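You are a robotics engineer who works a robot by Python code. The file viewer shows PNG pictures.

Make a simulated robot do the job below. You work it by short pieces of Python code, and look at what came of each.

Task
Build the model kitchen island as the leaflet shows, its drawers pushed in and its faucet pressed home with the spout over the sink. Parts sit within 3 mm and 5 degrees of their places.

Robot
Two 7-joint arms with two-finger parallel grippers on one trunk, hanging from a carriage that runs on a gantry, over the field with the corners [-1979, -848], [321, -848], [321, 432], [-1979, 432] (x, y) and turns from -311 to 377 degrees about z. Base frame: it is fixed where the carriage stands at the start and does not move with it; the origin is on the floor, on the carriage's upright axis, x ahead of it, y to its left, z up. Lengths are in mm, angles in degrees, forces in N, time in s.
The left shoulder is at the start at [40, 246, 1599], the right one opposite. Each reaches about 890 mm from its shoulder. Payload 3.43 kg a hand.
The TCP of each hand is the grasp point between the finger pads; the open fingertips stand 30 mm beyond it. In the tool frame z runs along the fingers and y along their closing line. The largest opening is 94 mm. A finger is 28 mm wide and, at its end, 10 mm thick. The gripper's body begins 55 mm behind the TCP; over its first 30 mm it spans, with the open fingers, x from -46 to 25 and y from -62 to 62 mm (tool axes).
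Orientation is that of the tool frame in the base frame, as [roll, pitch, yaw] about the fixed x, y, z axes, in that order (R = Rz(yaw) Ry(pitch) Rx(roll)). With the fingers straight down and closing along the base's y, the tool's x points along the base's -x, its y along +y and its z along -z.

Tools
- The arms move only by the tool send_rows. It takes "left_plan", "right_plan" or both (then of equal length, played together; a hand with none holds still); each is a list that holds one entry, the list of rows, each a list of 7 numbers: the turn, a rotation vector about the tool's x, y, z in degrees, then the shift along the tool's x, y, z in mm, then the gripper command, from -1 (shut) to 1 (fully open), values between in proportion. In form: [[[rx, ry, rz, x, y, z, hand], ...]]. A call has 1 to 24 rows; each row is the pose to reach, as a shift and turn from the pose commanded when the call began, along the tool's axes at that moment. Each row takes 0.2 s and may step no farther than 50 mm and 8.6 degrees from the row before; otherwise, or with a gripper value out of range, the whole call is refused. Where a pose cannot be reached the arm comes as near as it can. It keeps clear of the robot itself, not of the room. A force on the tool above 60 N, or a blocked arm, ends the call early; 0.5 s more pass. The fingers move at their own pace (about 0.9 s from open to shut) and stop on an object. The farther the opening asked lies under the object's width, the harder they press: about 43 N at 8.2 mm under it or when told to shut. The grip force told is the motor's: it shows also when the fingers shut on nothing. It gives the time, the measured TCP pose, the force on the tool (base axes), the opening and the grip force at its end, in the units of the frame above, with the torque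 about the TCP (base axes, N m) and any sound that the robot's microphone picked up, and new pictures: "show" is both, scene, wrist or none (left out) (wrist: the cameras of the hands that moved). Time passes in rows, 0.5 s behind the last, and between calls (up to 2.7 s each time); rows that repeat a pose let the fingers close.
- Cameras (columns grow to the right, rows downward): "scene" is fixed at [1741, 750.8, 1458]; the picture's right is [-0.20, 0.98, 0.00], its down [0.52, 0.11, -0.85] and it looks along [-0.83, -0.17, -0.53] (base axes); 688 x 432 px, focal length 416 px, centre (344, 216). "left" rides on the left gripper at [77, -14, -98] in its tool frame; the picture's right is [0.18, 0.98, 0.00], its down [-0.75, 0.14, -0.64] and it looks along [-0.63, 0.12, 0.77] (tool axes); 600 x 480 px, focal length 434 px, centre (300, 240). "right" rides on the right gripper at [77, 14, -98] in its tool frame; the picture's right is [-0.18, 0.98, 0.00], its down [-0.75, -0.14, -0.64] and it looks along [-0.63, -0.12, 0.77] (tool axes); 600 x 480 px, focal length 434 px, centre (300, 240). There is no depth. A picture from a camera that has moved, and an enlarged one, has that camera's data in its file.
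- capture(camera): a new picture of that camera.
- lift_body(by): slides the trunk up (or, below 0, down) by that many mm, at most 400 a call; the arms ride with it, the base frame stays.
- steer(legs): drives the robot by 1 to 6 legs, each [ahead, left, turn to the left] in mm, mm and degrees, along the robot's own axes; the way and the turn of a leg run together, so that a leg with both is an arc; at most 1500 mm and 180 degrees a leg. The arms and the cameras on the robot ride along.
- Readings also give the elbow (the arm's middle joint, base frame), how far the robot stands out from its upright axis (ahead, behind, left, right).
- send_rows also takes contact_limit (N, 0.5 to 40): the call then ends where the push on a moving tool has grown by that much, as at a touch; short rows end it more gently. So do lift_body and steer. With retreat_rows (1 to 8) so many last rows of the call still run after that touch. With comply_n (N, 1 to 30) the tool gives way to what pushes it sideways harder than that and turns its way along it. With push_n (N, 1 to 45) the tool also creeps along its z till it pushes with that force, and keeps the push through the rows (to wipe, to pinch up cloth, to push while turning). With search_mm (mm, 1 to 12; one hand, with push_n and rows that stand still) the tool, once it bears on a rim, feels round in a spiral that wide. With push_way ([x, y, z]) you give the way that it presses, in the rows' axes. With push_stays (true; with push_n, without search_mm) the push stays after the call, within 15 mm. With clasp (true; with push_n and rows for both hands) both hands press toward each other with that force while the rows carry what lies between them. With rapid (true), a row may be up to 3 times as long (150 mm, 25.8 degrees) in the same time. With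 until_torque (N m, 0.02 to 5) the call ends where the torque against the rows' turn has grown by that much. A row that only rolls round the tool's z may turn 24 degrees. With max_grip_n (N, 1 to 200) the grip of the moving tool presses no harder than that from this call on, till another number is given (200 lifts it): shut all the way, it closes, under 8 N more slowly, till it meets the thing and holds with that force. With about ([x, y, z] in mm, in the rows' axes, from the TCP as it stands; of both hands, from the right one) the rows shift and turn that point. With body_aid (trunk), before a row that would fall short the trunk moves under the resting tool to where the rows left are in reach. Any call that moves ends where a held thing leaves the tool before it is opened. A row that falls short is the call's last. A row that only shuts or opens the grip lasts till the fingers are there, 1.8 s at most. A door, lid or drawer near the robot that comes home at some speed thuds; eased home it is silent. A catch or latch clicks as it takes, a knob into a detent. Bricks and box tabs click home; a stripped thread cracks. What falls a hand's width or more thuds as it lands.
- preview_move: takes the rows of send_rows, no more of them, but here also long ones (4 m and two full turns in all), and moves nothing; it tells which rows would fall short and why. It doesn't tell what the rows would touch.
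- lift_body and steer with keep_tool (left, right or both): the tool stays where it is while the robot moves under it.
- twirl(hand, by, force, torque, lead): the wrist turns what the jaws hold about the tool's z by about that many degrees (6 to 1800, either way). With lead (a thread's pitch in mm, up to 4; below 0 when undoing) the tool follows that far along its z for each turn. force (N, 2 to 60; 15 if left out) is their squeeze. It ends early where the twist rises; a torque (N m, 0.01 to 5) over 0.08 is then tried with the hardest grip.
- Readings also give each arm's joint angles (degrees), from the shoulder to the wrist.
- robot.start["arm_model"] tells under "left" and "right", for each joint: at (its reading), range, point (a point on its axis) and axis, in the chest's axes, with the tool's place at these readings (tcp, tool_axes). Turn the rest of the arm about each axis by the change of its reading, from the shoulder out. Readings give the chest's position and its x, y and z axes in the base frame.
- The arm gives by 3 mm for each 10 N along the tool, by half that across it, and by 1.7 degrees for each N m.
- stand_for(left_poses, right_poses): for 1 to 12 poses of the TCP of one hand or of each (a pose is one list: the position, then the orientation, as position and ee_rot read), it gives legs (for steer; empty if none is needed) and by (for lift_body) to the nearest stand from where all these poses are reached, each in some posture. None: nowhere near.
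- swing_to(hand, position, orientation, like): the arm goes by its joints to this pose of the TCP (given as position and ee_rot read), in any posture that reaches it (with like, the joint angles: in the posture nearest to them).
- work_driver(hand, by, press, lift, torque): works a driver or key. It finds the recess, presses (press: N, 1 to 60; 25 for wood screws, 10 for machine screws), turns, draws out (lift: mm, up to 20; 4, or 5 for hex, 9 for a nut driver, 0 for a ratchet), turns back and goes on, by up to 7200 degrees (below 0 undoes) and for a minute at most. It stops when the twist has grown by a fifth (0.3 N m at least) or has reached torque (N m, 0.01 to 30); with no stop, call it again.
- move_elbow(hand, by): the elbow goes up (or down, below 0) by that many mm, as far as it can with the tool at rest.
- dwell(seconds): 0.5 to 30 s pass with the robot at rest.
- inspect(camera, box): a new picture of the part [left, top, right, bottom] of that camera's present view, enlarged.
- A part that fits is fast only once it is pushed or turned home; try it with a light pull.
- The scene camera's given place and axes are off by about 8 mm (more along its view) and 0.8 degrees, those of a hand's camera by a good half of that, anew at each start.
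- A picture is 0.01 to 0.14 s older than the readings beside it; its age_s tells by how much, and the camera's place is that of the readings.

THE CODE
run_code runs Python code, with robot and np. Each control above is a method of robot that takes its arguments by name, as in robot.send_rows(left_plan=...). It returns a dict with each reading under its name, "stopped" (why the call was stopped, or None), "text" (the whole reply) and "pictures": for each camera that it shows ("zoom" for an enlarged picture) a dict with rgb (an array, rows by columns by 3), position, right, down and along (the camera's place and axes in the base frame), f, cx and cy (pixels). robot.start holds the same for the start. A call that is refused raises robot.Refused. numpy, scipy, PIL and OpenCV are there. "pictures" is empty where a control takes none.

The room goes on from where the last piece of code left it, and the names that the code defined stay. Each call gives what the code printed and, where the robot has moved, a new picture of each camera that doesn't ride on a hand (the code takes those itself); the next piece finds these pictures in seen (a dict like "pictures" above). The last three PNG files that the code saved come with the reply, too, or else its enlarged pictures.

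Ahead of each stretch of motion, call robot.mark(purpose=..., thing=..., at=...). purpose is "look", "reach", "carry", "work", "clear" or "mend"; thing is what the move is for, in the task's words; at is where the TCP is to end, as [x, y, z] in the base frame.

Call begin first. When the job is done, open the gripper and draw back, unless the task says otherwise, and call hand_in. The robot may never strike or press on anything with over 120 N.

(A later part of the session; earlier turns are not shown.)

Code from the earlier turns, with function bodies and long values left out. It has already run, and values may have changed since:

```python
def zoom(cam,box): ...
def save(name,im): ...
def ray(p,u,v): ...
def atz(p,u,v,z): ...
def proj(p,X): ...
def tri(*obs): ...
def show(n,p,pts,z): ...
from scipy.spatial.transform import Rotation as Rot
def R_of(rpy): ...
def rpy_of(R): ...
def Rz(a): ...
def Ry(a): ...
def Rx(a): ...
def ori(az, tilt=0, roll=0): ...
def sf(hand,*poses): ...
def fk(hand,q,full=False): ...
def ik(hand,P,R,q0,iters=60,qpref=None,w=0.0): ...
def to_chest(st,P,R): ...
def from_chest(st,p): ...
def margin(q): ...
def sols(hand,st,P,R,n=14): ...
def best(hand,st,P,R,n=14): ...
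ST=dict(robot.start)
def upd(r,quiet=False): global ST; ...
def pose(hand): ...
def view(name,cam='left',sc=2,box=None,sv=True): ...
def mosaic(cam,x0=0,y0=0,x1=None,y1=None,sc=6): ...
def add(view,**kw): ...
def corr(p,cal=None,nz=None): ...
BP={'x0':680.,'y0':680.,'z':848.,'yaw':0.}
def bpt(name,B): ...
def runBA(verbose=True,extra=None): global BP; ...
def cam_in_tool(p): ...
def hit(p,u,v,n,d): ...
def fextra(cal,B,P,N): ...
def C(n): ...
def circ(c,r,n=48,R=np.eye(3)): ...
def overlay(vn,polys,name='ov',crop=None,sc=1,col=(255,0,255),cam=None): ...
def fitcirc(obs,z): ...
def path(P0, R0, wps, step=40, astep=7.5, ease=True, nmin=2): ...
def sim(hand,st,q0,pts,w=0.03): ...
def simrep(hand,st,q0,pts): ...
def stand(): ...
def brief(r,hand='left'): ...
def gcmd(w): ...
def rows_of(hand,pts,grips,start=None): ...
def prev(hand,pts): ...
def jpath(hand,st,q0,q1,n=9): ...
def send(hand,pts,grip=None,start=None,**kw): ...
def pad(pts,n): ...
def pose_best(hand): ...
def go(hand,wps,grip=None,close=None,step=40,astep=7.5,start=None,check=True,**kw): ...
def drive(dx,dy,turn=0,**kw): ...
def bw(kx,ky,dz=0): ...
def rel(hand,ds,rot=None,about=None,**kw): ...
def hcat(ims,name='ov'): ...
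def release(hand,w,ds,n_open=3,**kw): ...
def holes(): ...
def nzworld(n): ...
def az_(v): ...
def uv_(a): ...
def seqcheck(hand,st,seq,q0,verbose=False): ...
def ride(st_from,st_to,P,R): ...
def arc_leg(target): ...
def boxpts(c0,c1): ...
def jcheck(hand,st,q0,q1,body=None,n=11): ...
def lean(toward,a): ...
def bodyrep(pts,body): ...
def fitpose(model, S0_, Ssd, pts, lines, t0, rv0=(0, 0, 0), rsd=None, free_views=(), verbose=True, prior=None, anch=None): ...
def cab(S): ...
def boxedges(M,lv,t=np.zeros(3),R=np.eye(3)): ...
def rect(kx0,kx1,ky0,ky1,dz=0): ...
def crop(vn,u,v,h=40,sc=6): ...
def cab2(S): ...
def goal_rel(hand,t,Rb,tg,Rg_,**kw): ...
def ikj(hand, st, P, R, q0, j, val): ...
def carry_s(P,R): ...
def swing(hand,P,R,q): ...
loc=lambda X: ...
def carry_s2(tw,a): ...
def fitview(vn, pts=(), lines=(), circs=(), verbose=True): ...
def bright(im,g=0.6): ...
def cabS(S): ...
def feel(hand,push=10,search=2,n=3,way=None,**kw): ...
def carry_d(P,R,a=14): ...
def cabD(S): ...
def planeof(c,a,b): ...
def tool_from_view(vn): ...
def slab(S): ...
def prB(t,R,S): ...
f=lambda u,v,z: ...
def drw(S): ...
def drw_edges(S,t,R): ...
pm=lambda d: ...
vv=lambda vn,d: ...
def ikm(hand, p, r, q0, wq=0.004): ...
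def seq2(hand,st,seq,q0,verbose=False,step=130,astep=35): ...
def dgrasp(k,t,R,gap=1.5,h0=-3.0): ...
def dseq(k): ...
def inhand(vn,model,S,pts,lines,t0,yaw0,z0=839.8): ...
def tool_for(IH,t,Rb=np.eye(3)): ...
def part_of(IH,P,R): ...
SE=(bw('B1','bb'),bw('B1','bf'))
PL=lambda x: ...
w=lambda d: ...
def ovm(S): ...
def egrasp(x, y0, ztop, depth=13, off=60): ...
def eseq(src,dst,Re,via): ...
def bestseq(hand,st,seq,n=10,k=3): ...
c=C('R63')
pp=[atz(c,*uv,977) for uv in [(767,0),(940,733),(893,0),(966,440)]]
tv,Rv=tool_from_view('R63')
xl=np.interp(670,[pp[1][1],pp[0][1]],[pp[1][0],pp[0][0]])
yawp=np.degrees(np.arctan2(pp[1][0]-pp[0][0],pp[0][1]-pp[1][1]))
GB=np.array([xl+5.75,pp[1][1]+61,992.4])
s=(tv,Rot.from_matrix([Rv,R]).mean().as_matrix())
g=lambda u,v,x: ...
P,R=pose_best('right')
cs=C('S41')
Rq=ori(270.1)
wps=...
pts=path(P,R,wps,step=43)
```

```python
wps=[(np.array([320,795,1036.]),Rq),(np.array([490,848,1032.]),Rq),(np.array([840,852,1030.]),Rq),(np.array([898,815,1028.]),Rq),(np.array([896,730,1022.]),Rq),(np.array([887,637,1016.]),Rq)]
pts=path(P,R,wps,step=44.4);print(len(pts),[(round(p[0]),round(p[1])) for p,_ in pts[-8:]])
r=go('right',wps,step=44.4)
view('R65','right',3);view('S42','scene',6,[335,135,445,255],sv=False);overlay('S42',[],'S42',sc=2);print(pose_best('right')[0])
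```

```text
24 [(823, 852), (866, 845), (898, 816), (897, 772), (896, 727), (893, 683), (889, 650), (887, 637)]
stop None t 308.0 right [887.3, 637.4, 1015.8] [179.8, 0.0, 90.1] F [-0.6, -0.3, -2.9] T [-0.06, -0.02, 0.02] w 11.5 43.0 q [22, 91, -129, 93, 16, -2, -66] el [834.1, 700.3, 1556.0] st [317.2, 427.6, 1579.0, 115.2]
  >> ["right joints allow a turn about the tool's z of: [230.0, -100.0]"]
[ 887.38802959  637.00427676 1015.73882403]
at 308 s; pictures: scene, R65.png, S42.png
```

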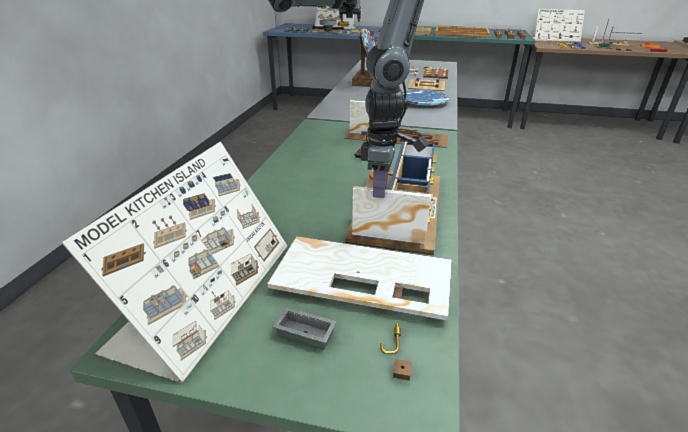

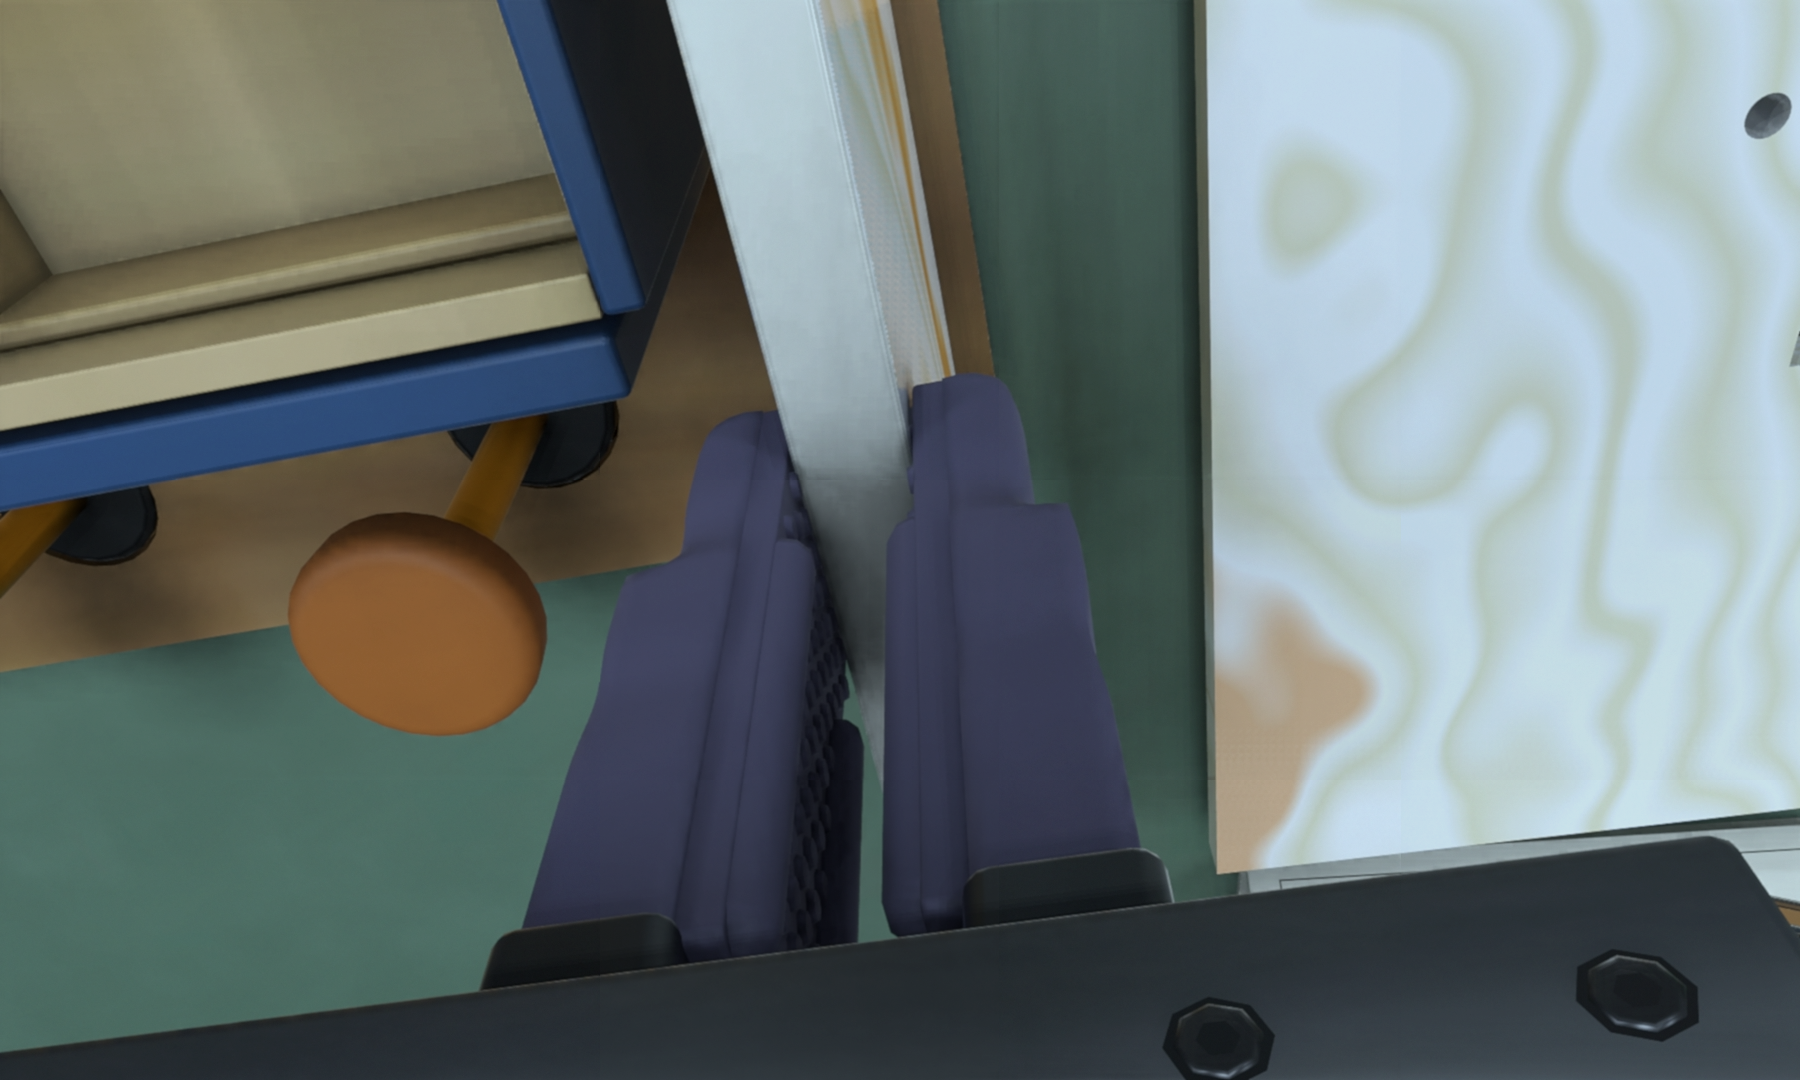

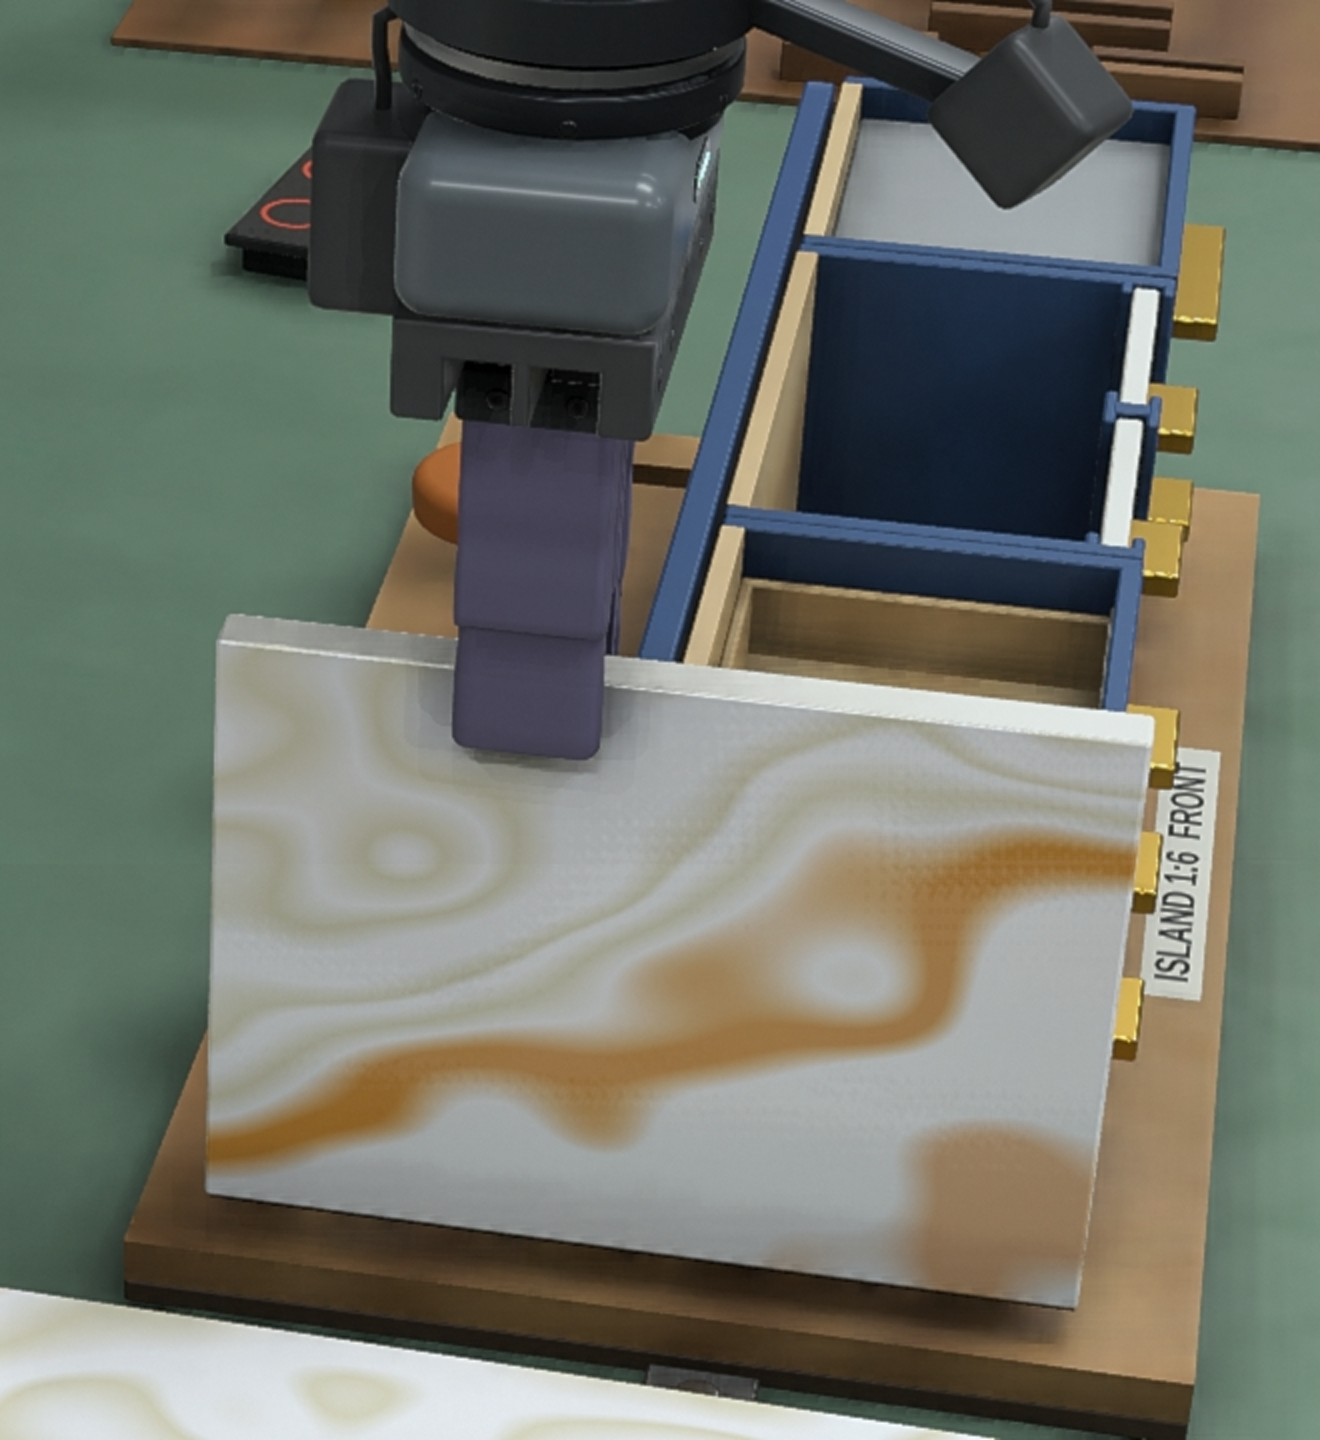

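```python
cs=C('S39');SLT=[atz(cs,u/1.5,v/1.5,BP['z']) for u,v in((78,1234),(68,1258),(717,1317),(716,1342))];print(np.round(SLT,1),[bw(a,b).round(1) for a,b in(('EL0','eb'),('EL1','eb'),('EL0','ef'),('EL1','ef'))])
cs=C('S42');print('board corners scene',atz(cs,124/2,1241/2,BP['z']).round(1),atz(cs,1194/2,1384/2,BP['z']).round(1),bw('B1','bb').round(1),bw('B1','bf').round(1))
BE=(bw('B0','bb'),bw('B1','bb'))
fitview('R65',[],[SE+(938,0),SE+(995,375),BE+(0,671),BE+(680,562),BE+(290,626),(np.array([866.2,660,980.1]),np.array([866.3,750,980.1]),548,0),(np.array([866.2,660,980.1]),np.array([866.3,750,980.1]),646,305)])
EPL=lambda vn:[(vn,'Tmf','Tmb',667,0),(vn,'Tmf','Tmb',884,790),(vn,'Tpf','Tpb',818,0),(vn,'Tpf','Tpb',908,445),(vn,'Bpf','Bpb',891,0),(vn,'Bpf','Bpb',955,375)]
ob=[('S42',k,u/2,v/2) for k,(u,v) in dict(Tpb=(217,641),Tmb=(229,614),Tpf=(1152,746),Tmf=(1154,716),Bpb=(205,1192),Bpf=(1076,1309)).items()]
t,Rb,SE_=fitpose(slab,dict(hw=5.9,hd=91.7,H=133.),dict(hw=.3,hd=1,H=2),ob,EPL('R65'),np.array([887,665,865.]))
```

```text
[[868.7 572.1 856. ]
 [881.4 571.8 856. ]
 [868.3 755.9 856. ]
 [880.6 756.4 856. ]] [array([868.3, 572. , 856. ]), array([880.7, 572. , 856. ]), array([868.1, 756.2, 856. ]), array([880.5, 756.2, 856. ])]
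board corners scene [901.8 557.2 856. ] [901.4 781.9 856. ] [901.2 557.2 856. ] [901.  781.7 856. ]
R65 noise [-1.13  0.07 -0.62  0.03  0.03 -0.02] res [-0.9 -1.2 -2.   1.5  0.6  0.9  0.6]
rms 0.5 []
t [887.   664.76 864.93] +- [0.23 0.3  0.49] rv [-0.16 -0.21  0.13] +- [0.14 0.11 0.12] {'hw': 5.91, 'hd': 91.79, 'H': 132.76} {}
at 308 s; pictures: none, as the robot has not moved
```

```python
r=goal_rel('right',t,Rb,np.array([874.4,664.1,859.3]),Rz(0.06),step=12)
view('R66','right',3);view('S43','scene',6,[335,175,445,255],sv=False);overlay('S43',[],'S43',sc=2.7);
```

```text
rot [ 0.16  0.21 -0.07] shift [-12.6   -0.66  -5.63]
stop None t 309.0 right [875.0, 635.3, 1010.3] [-179.5, -0.2, 90.1] F [0.0, 0.1, -2.2] T [-0.06, 0.0, 0.0] w 11.5 43.9 q [22, 90, -129, 93, 17, -3, -66] el [833.6, 706.9, 1550.0] st [317.2, 427.6, 1579.0, 115.2]
  >> ["right joints allow a turn about the tool's z of: [230.0, -100.0]"]
at 309 s; pictures: scene, R66.png, S43.png
```

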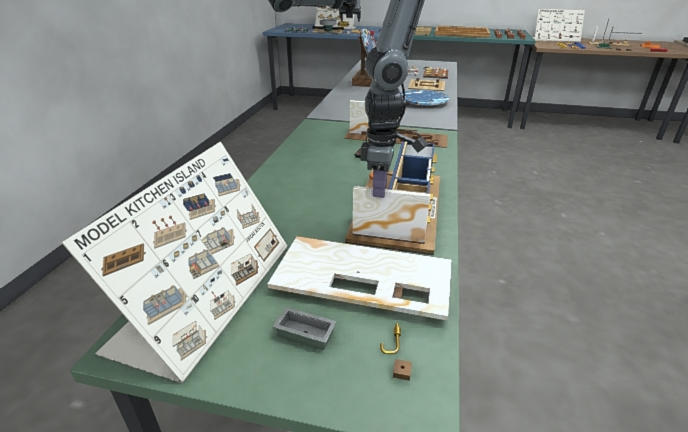

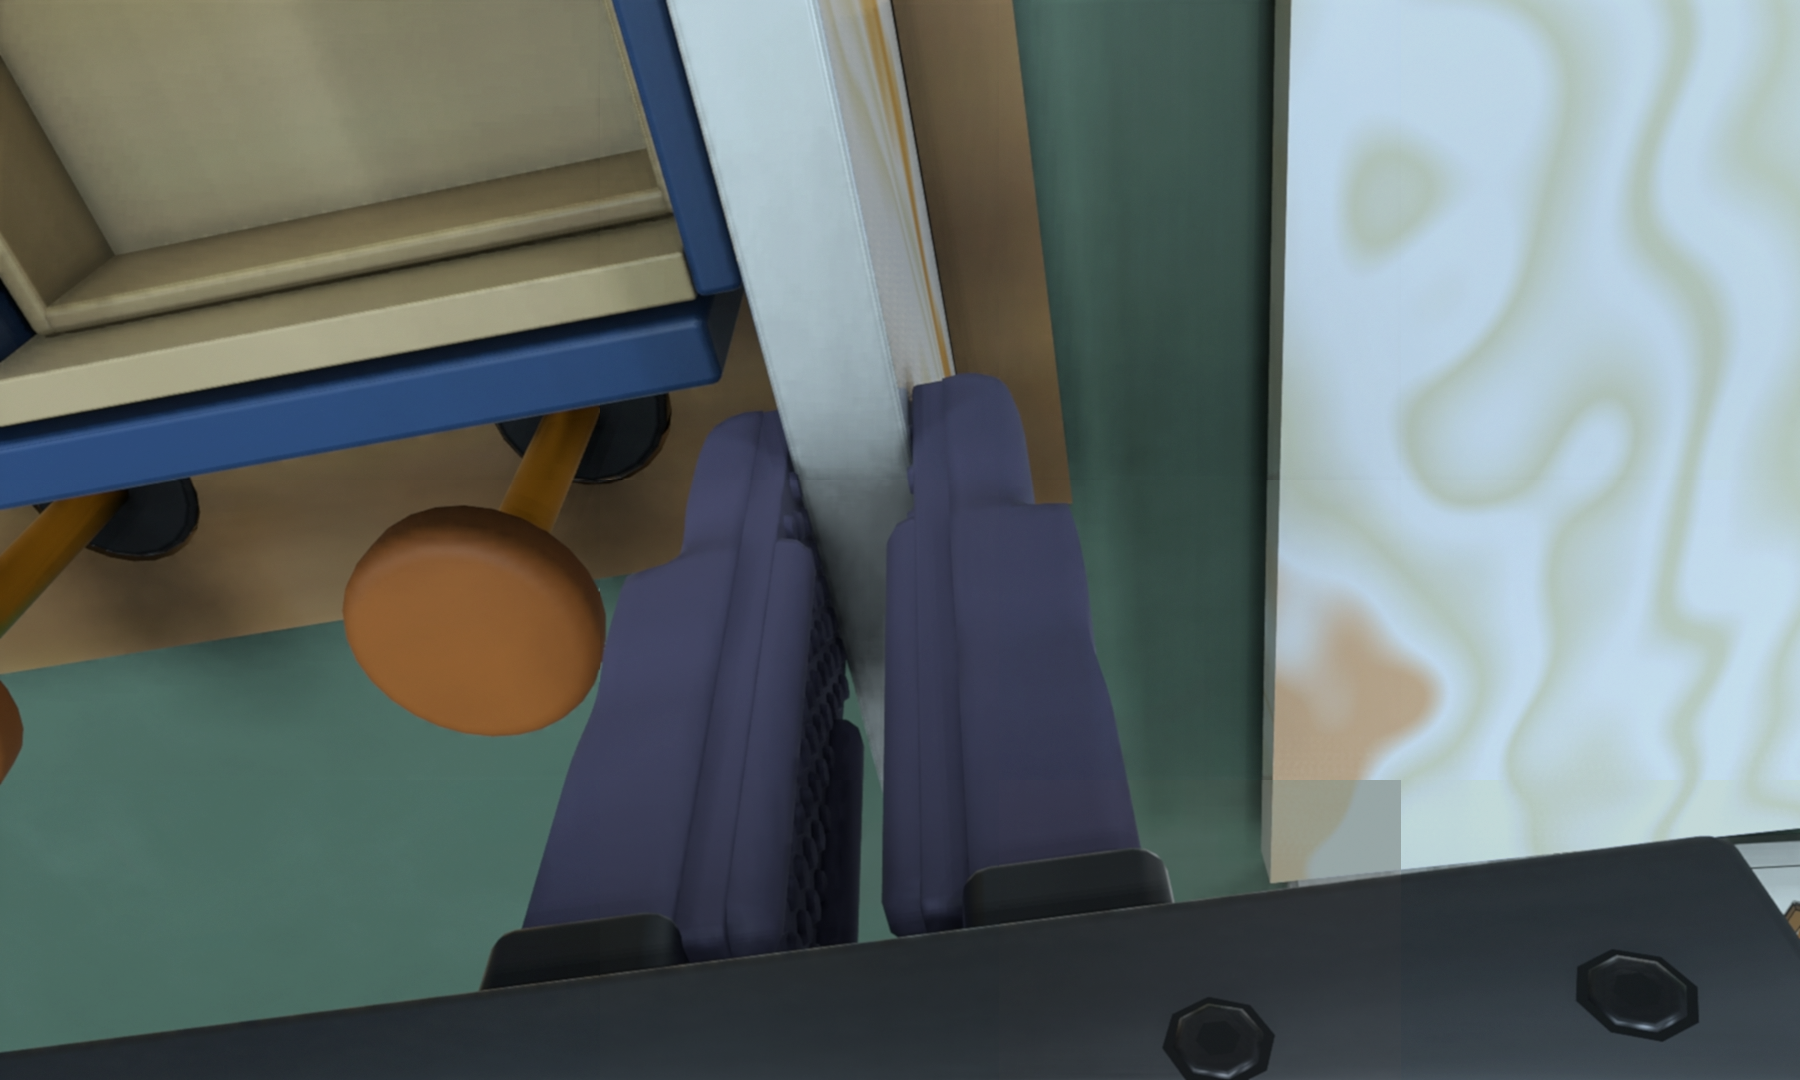

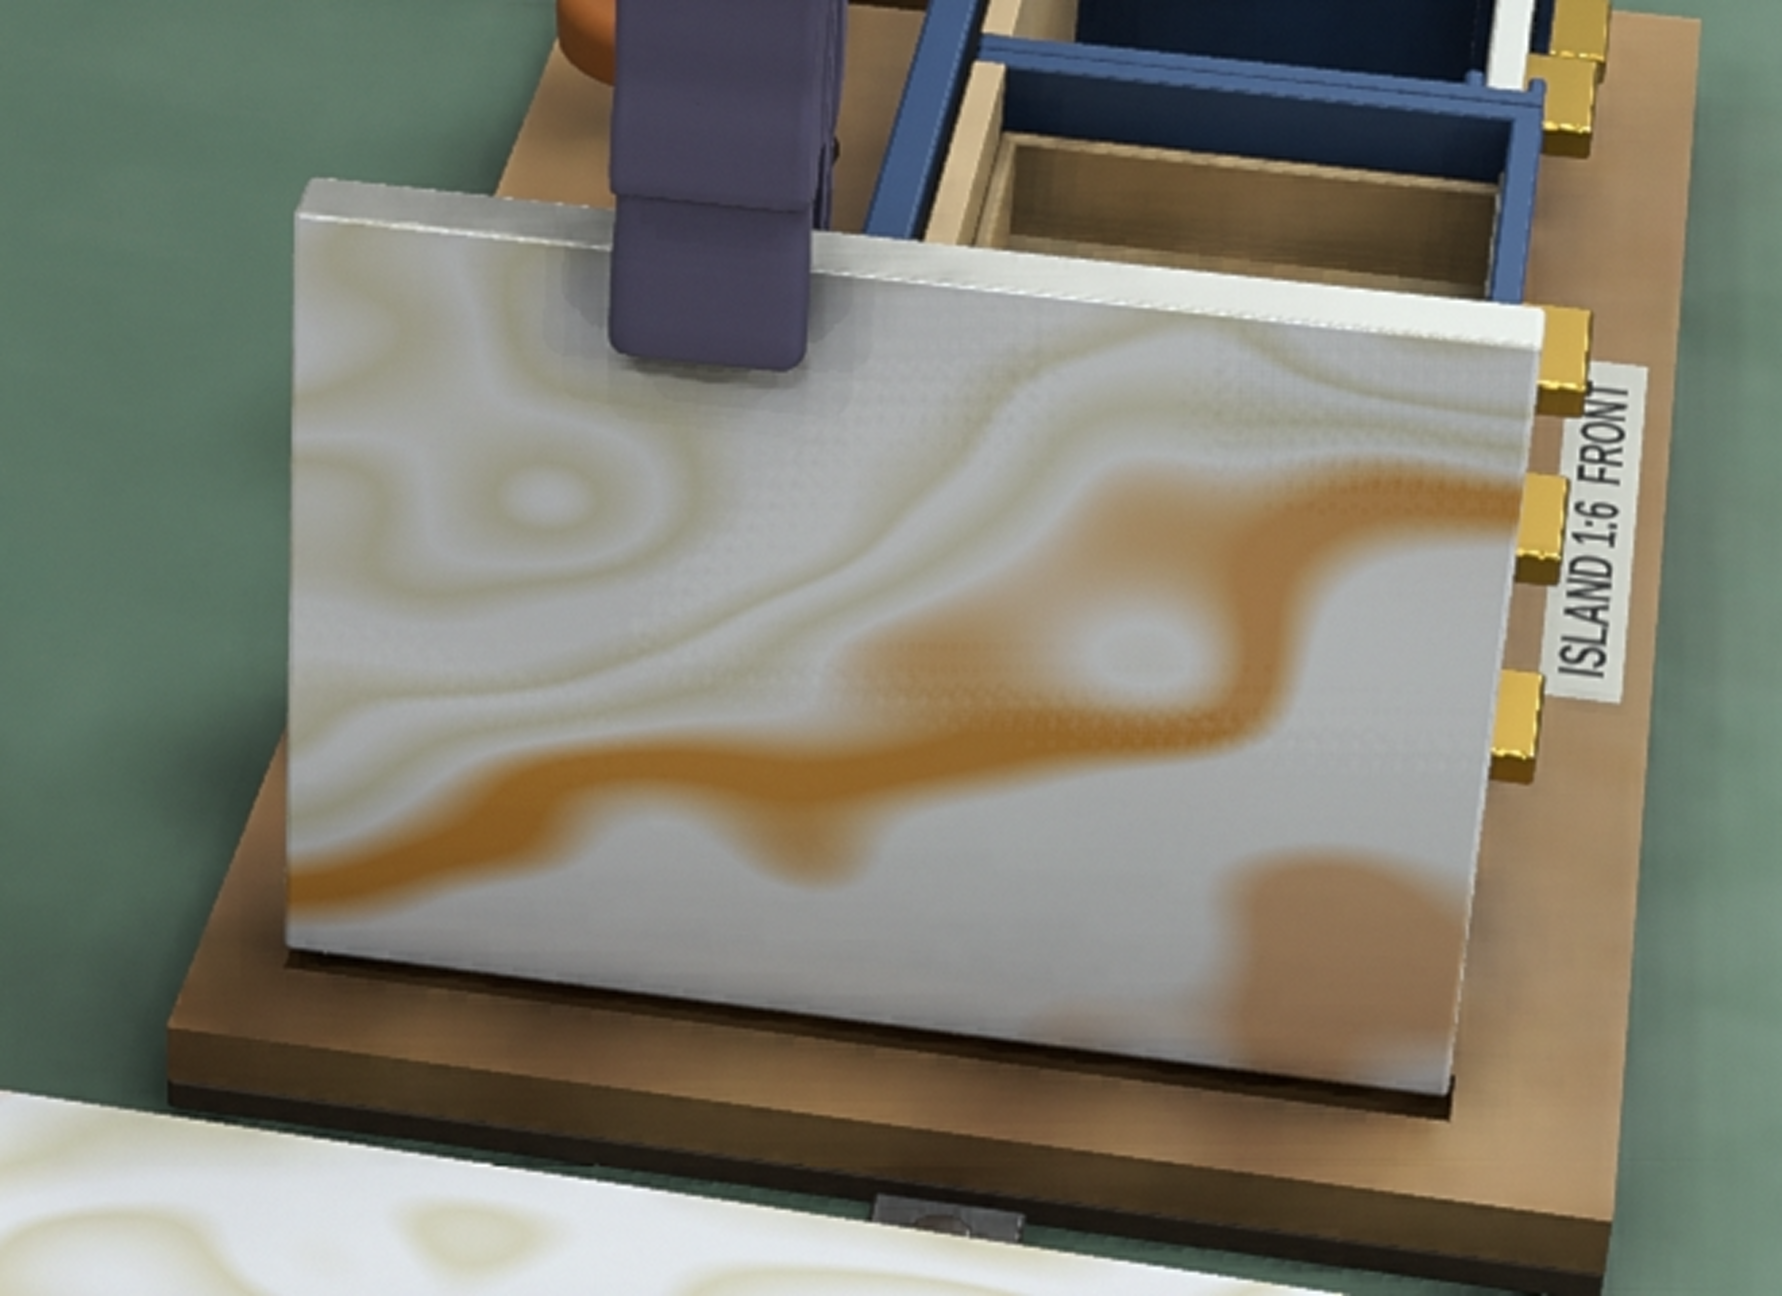

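```python
r=rel('right',[[0.1,0.35,-2],[0.1,0.35,-14.3]],step=4,contact_limit=10)
view('R67','right',3,sv=False);view('S44','scene',6,[335,175,445,255],sv=False);overlay('S44',[],'S44',sc=2.7);
```

```text
stop None t 310.3 right [876.7, 635.9, 996.4] [-179.4, -0.1, 90.2] F [-0.8, -0.3, -2.0] T [-0.16, 0.1, 0.05] w 11.5 43.6 q [21, 87, -129, 91, 18, -3, -64] el [829.7, 708.2, 1537.1] st [317.2, 427.4, 1579.1, 115.2]
  >> ["right joints allow a turn about the tool's z of: [230.0, -100.0]"]
at 310 s; pictures: scene, S44.png
```

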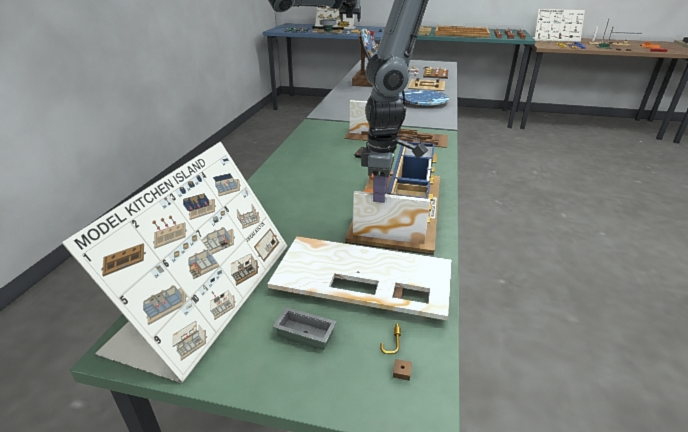

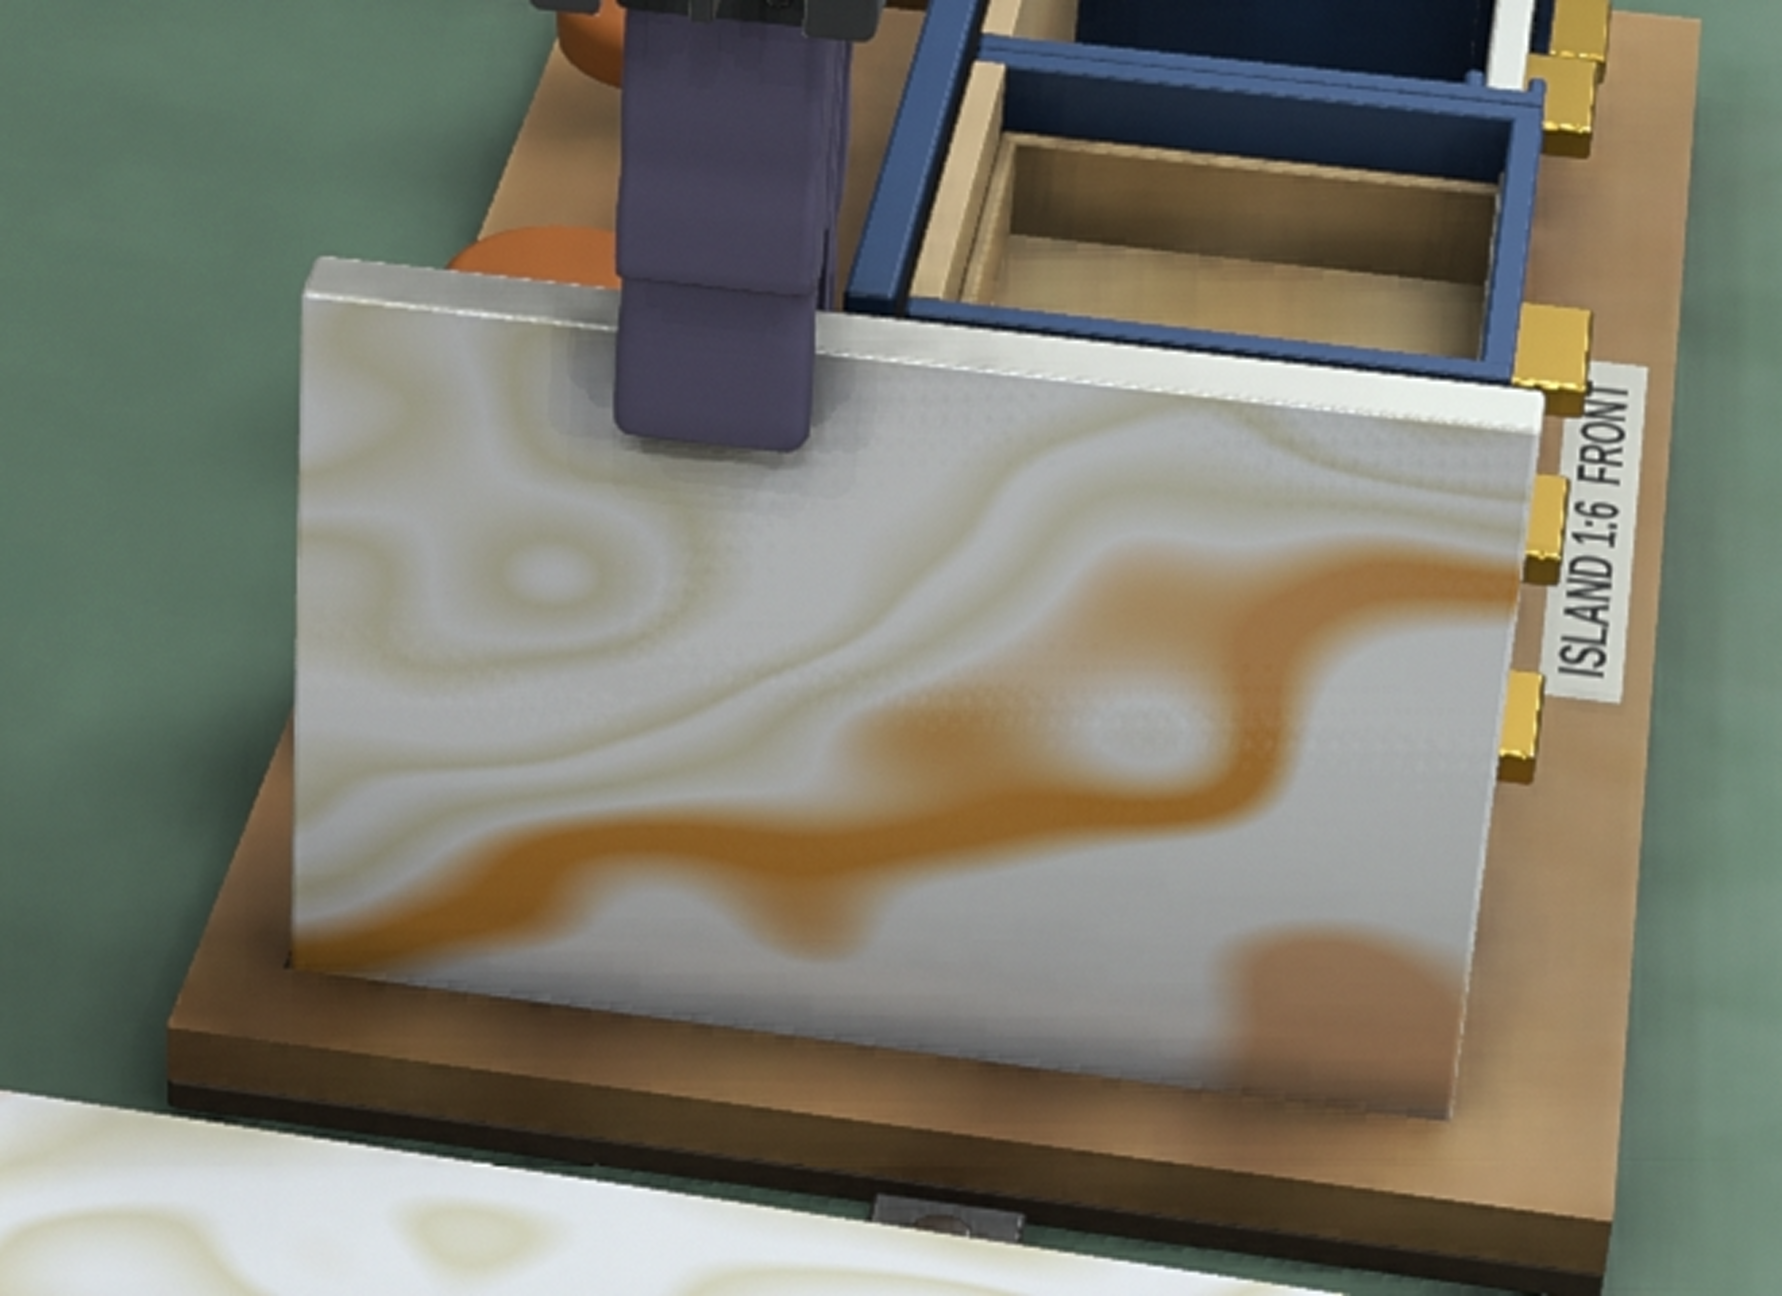

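```python
cs=C('S44');print([hit(cs,u/2.7,v/2.7,[1,0,0],x).round(1) for u,v,x in((303,294,881),(1538,430,881),(318,256,869.2),(1544,393,869.2),(1512,377,866.2))])
P,R=pose_best('right')
GA=np.array([124.5,460.8,993.]);Rq=ori(270.1)
W=[(P+[0,0,45],R),(np.array([700,560,1045.]),Rq),(np.array([400,480,1045.]),Rq),(GA+[0,0,48],Rq),(GA,Rq)]
pts=path(P,R,W,step=60);prev('right',pts)
for z in (1579,1625):
  for st in ([317,428,z,115],[280,380,z,105],[250,350,z,100]):
    print(st,seq2('right',st,[(np.array([600,560,1045.]),Rq)]+W[2:]+[(GA+[0,0,40],Rq),(np.array([490,634,1020.]),Rq),(np.array([508,634,996.]),Rq)],[10,70,-110,120,10,-40,-66]))
```

```text
[array([881. , 572.8, 978.7]), array([881. , 756. , 979.3]), array([869.2, 572.6, 979. ]), array([869.2, 756.3, 979. ]), array([866.2, 751.5, 979.5])]
  preview: every row is in reach
[317, 428, 1579, 115] (0.0, 14, 1241, [-47, 35, -13, 121, -28, -62, -95])
[280, 380, 1579, 105] (0.0, 13, 1239, [-37, 10, 10, 114, -51, -72, -118])
[250, 350, 1579, 100] (0.0, 2, 1323, [51, 60, -112, 111, -39, -35, -43])
[317, 428, 1625, 115] (0.0, 17, 1286, [-32, 48, -36, 111, -21, -55, -81])
[280, 380, 1625, 105] (0.0, 20, 1286, [-9, 54, -48, 106, -40, -49, -69])
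[250, 350, 1625, 100] (0.0, 24, 1285, [-14, 44, -28, 100, -51, -51, -83])
at 310 s; pictures: scene
```

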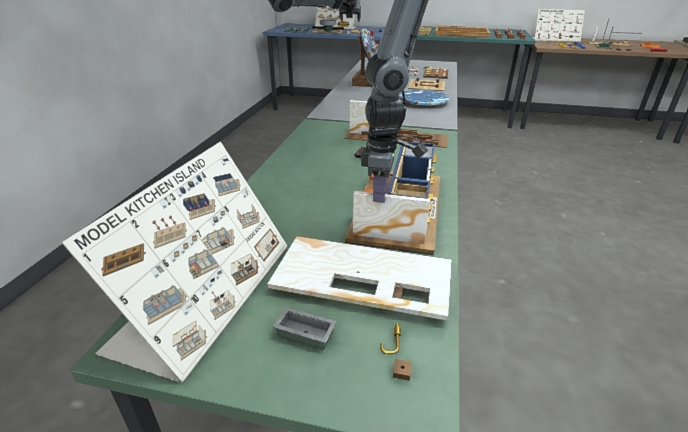

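```python
for via in ([(700,560),(400,480)],[(700,660),(400,620)],[(720,500),(420,400)]):
    W=[(P+[0,0,36],R)]+[(np.array([x,y,1040.]),Rq) for x,y in via]+[(GA+[0,0,48],Rq)]
    pts=path(P,R,W,step=43);o=sim('right',stand(),ST['right_joint angles'],pts);print(via,len(pts),max(t[0] for t in o).round(1),min(t[1] for t in o).round())
    for t in o[::4]+o[-1:]: print('    ',t[3].round().astype(int),t[2].round())
    prev('right',pts)
```

```text
[(700, 560), (400, 480)] 21 0.3 15.0
     [  23   92 -129   95   16   -2  -67] [ 836.  701. 1559.]
     [  22   90 -130  118   20  -27  -75] [ 834.  703. 1551.]
     [  18   68 -130  129   36  -56  -81] [ 787.  722. 1430.]
     [  13   40 -118  125   41  -81  -85] [ 683.  694. 1306.]
     [  4  16 -97 109  35 -93 -94] [ 571.  610. 1245.]
     [  2  -4 -87  88  31 -93 -99] [ 465.  555. 1244.]
     [  2  -4 -87  88  31 -93 -99] [ 465.  555. 1244.]
  preview: every row is in reach
[(700, 660), (400, 620)] 21 0.3 0.0
     [  23   92 -128   95   16   -2  -67] [ 836.  701. 1560.]
     [  30   95 -119  119   -1  -24  -67] [ 836.  701. 1571.]
     [  35   75 -113  129  -21  -49  -43] [ 787.  756. 1477.]
     [ 36  38 -99 121 -72 -58  13] [ 617.  796. 1344.]
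     [  43    2 -106  101  -84  -49   38] [ 410.  764. 1325.]
     [  39  -20 -107   77  -82  -46   36] [ 313.  678. 1335.]
     [  39  -20 -107   77  -82  -46   36] [ 313.  678. 1335.]
  preview: every row is in reach
[(720, 500), (420, 400)] 22 13.9 0.0
     [  23   92 -129   95   16   -2  -67] [ 836.  701. 1559.]
     [  17   86 -136  114   33  -25  -77] [ 832.  703. 1530.]
     [   6   61 -136  122   60  -51  -94] [ 782.  686. 1392.]
     [ -26   33  -96  117   84  -60 -142] [ 726.  515. 1311.]
     [ -38    1  -71  103   84  -54 -172] [ 585.  377. 1305.]
     [ -22  -21  -68   79   84  -62 -172] [ 435.  412. 1290.]
     [ -20  -22  -68   76   84  -63 -172] [ 422.  417. 1292.]
  preview: right hand would fall short: row 17, 18, 19, 20, 21, 22 (row 17: joint 5, 7 at its end (1 is at the shoulder); short by 42.0 mm and 0.0 degrees; another posture of the arm reaches the last pose; with body_aid the robot looks for a place from which the rows are in reach)
at 310 s; pictures: scene
```

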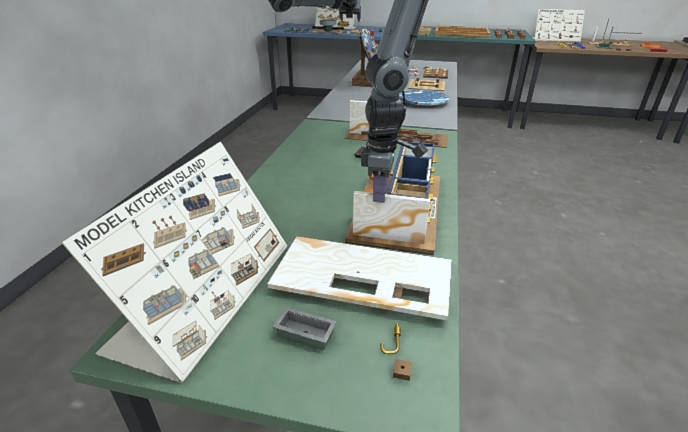

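```python
robot.mark(purpose='reach',thing='end panel',at=GA.tolist())
W=[(P+[0,0,32],R),(np.array([700,570,1040.]),Rq),(np.array([400,492,1040.]),Rq),(GA+[0,0,46],Rq)]
pts=[(P,R)]+path(P,R,W,step=43);prev('right',pts)
r=send('right',pts,[gcmd(27)]*len(pts),start=(P,R))
view('R68','right',3);view('S45','scene',6,[335,90,445,255],sv=False);overlay('S45',[],'S45',sc=1.5);
```

```text
preview: every row is in reach
stop None t 315.8 right [121.9, 461.3, 1032.7] [179.5, -0.3, 90.2] F [0.3, -0.5, -0.2] T [-0.01, 0.03, -0.01] w 27.4 0.0 q [1, -4, -83, 87, 14, -92, -86] el [465.5, 553.8, 1244.8] st [317.3, 427.6, 1579.0, 115.2]
  >> ["right joints allow a turn about the tool's z of: [70.0, -140.0]"]
at 316 s; pictures: scene, R68.png, S45.png
```

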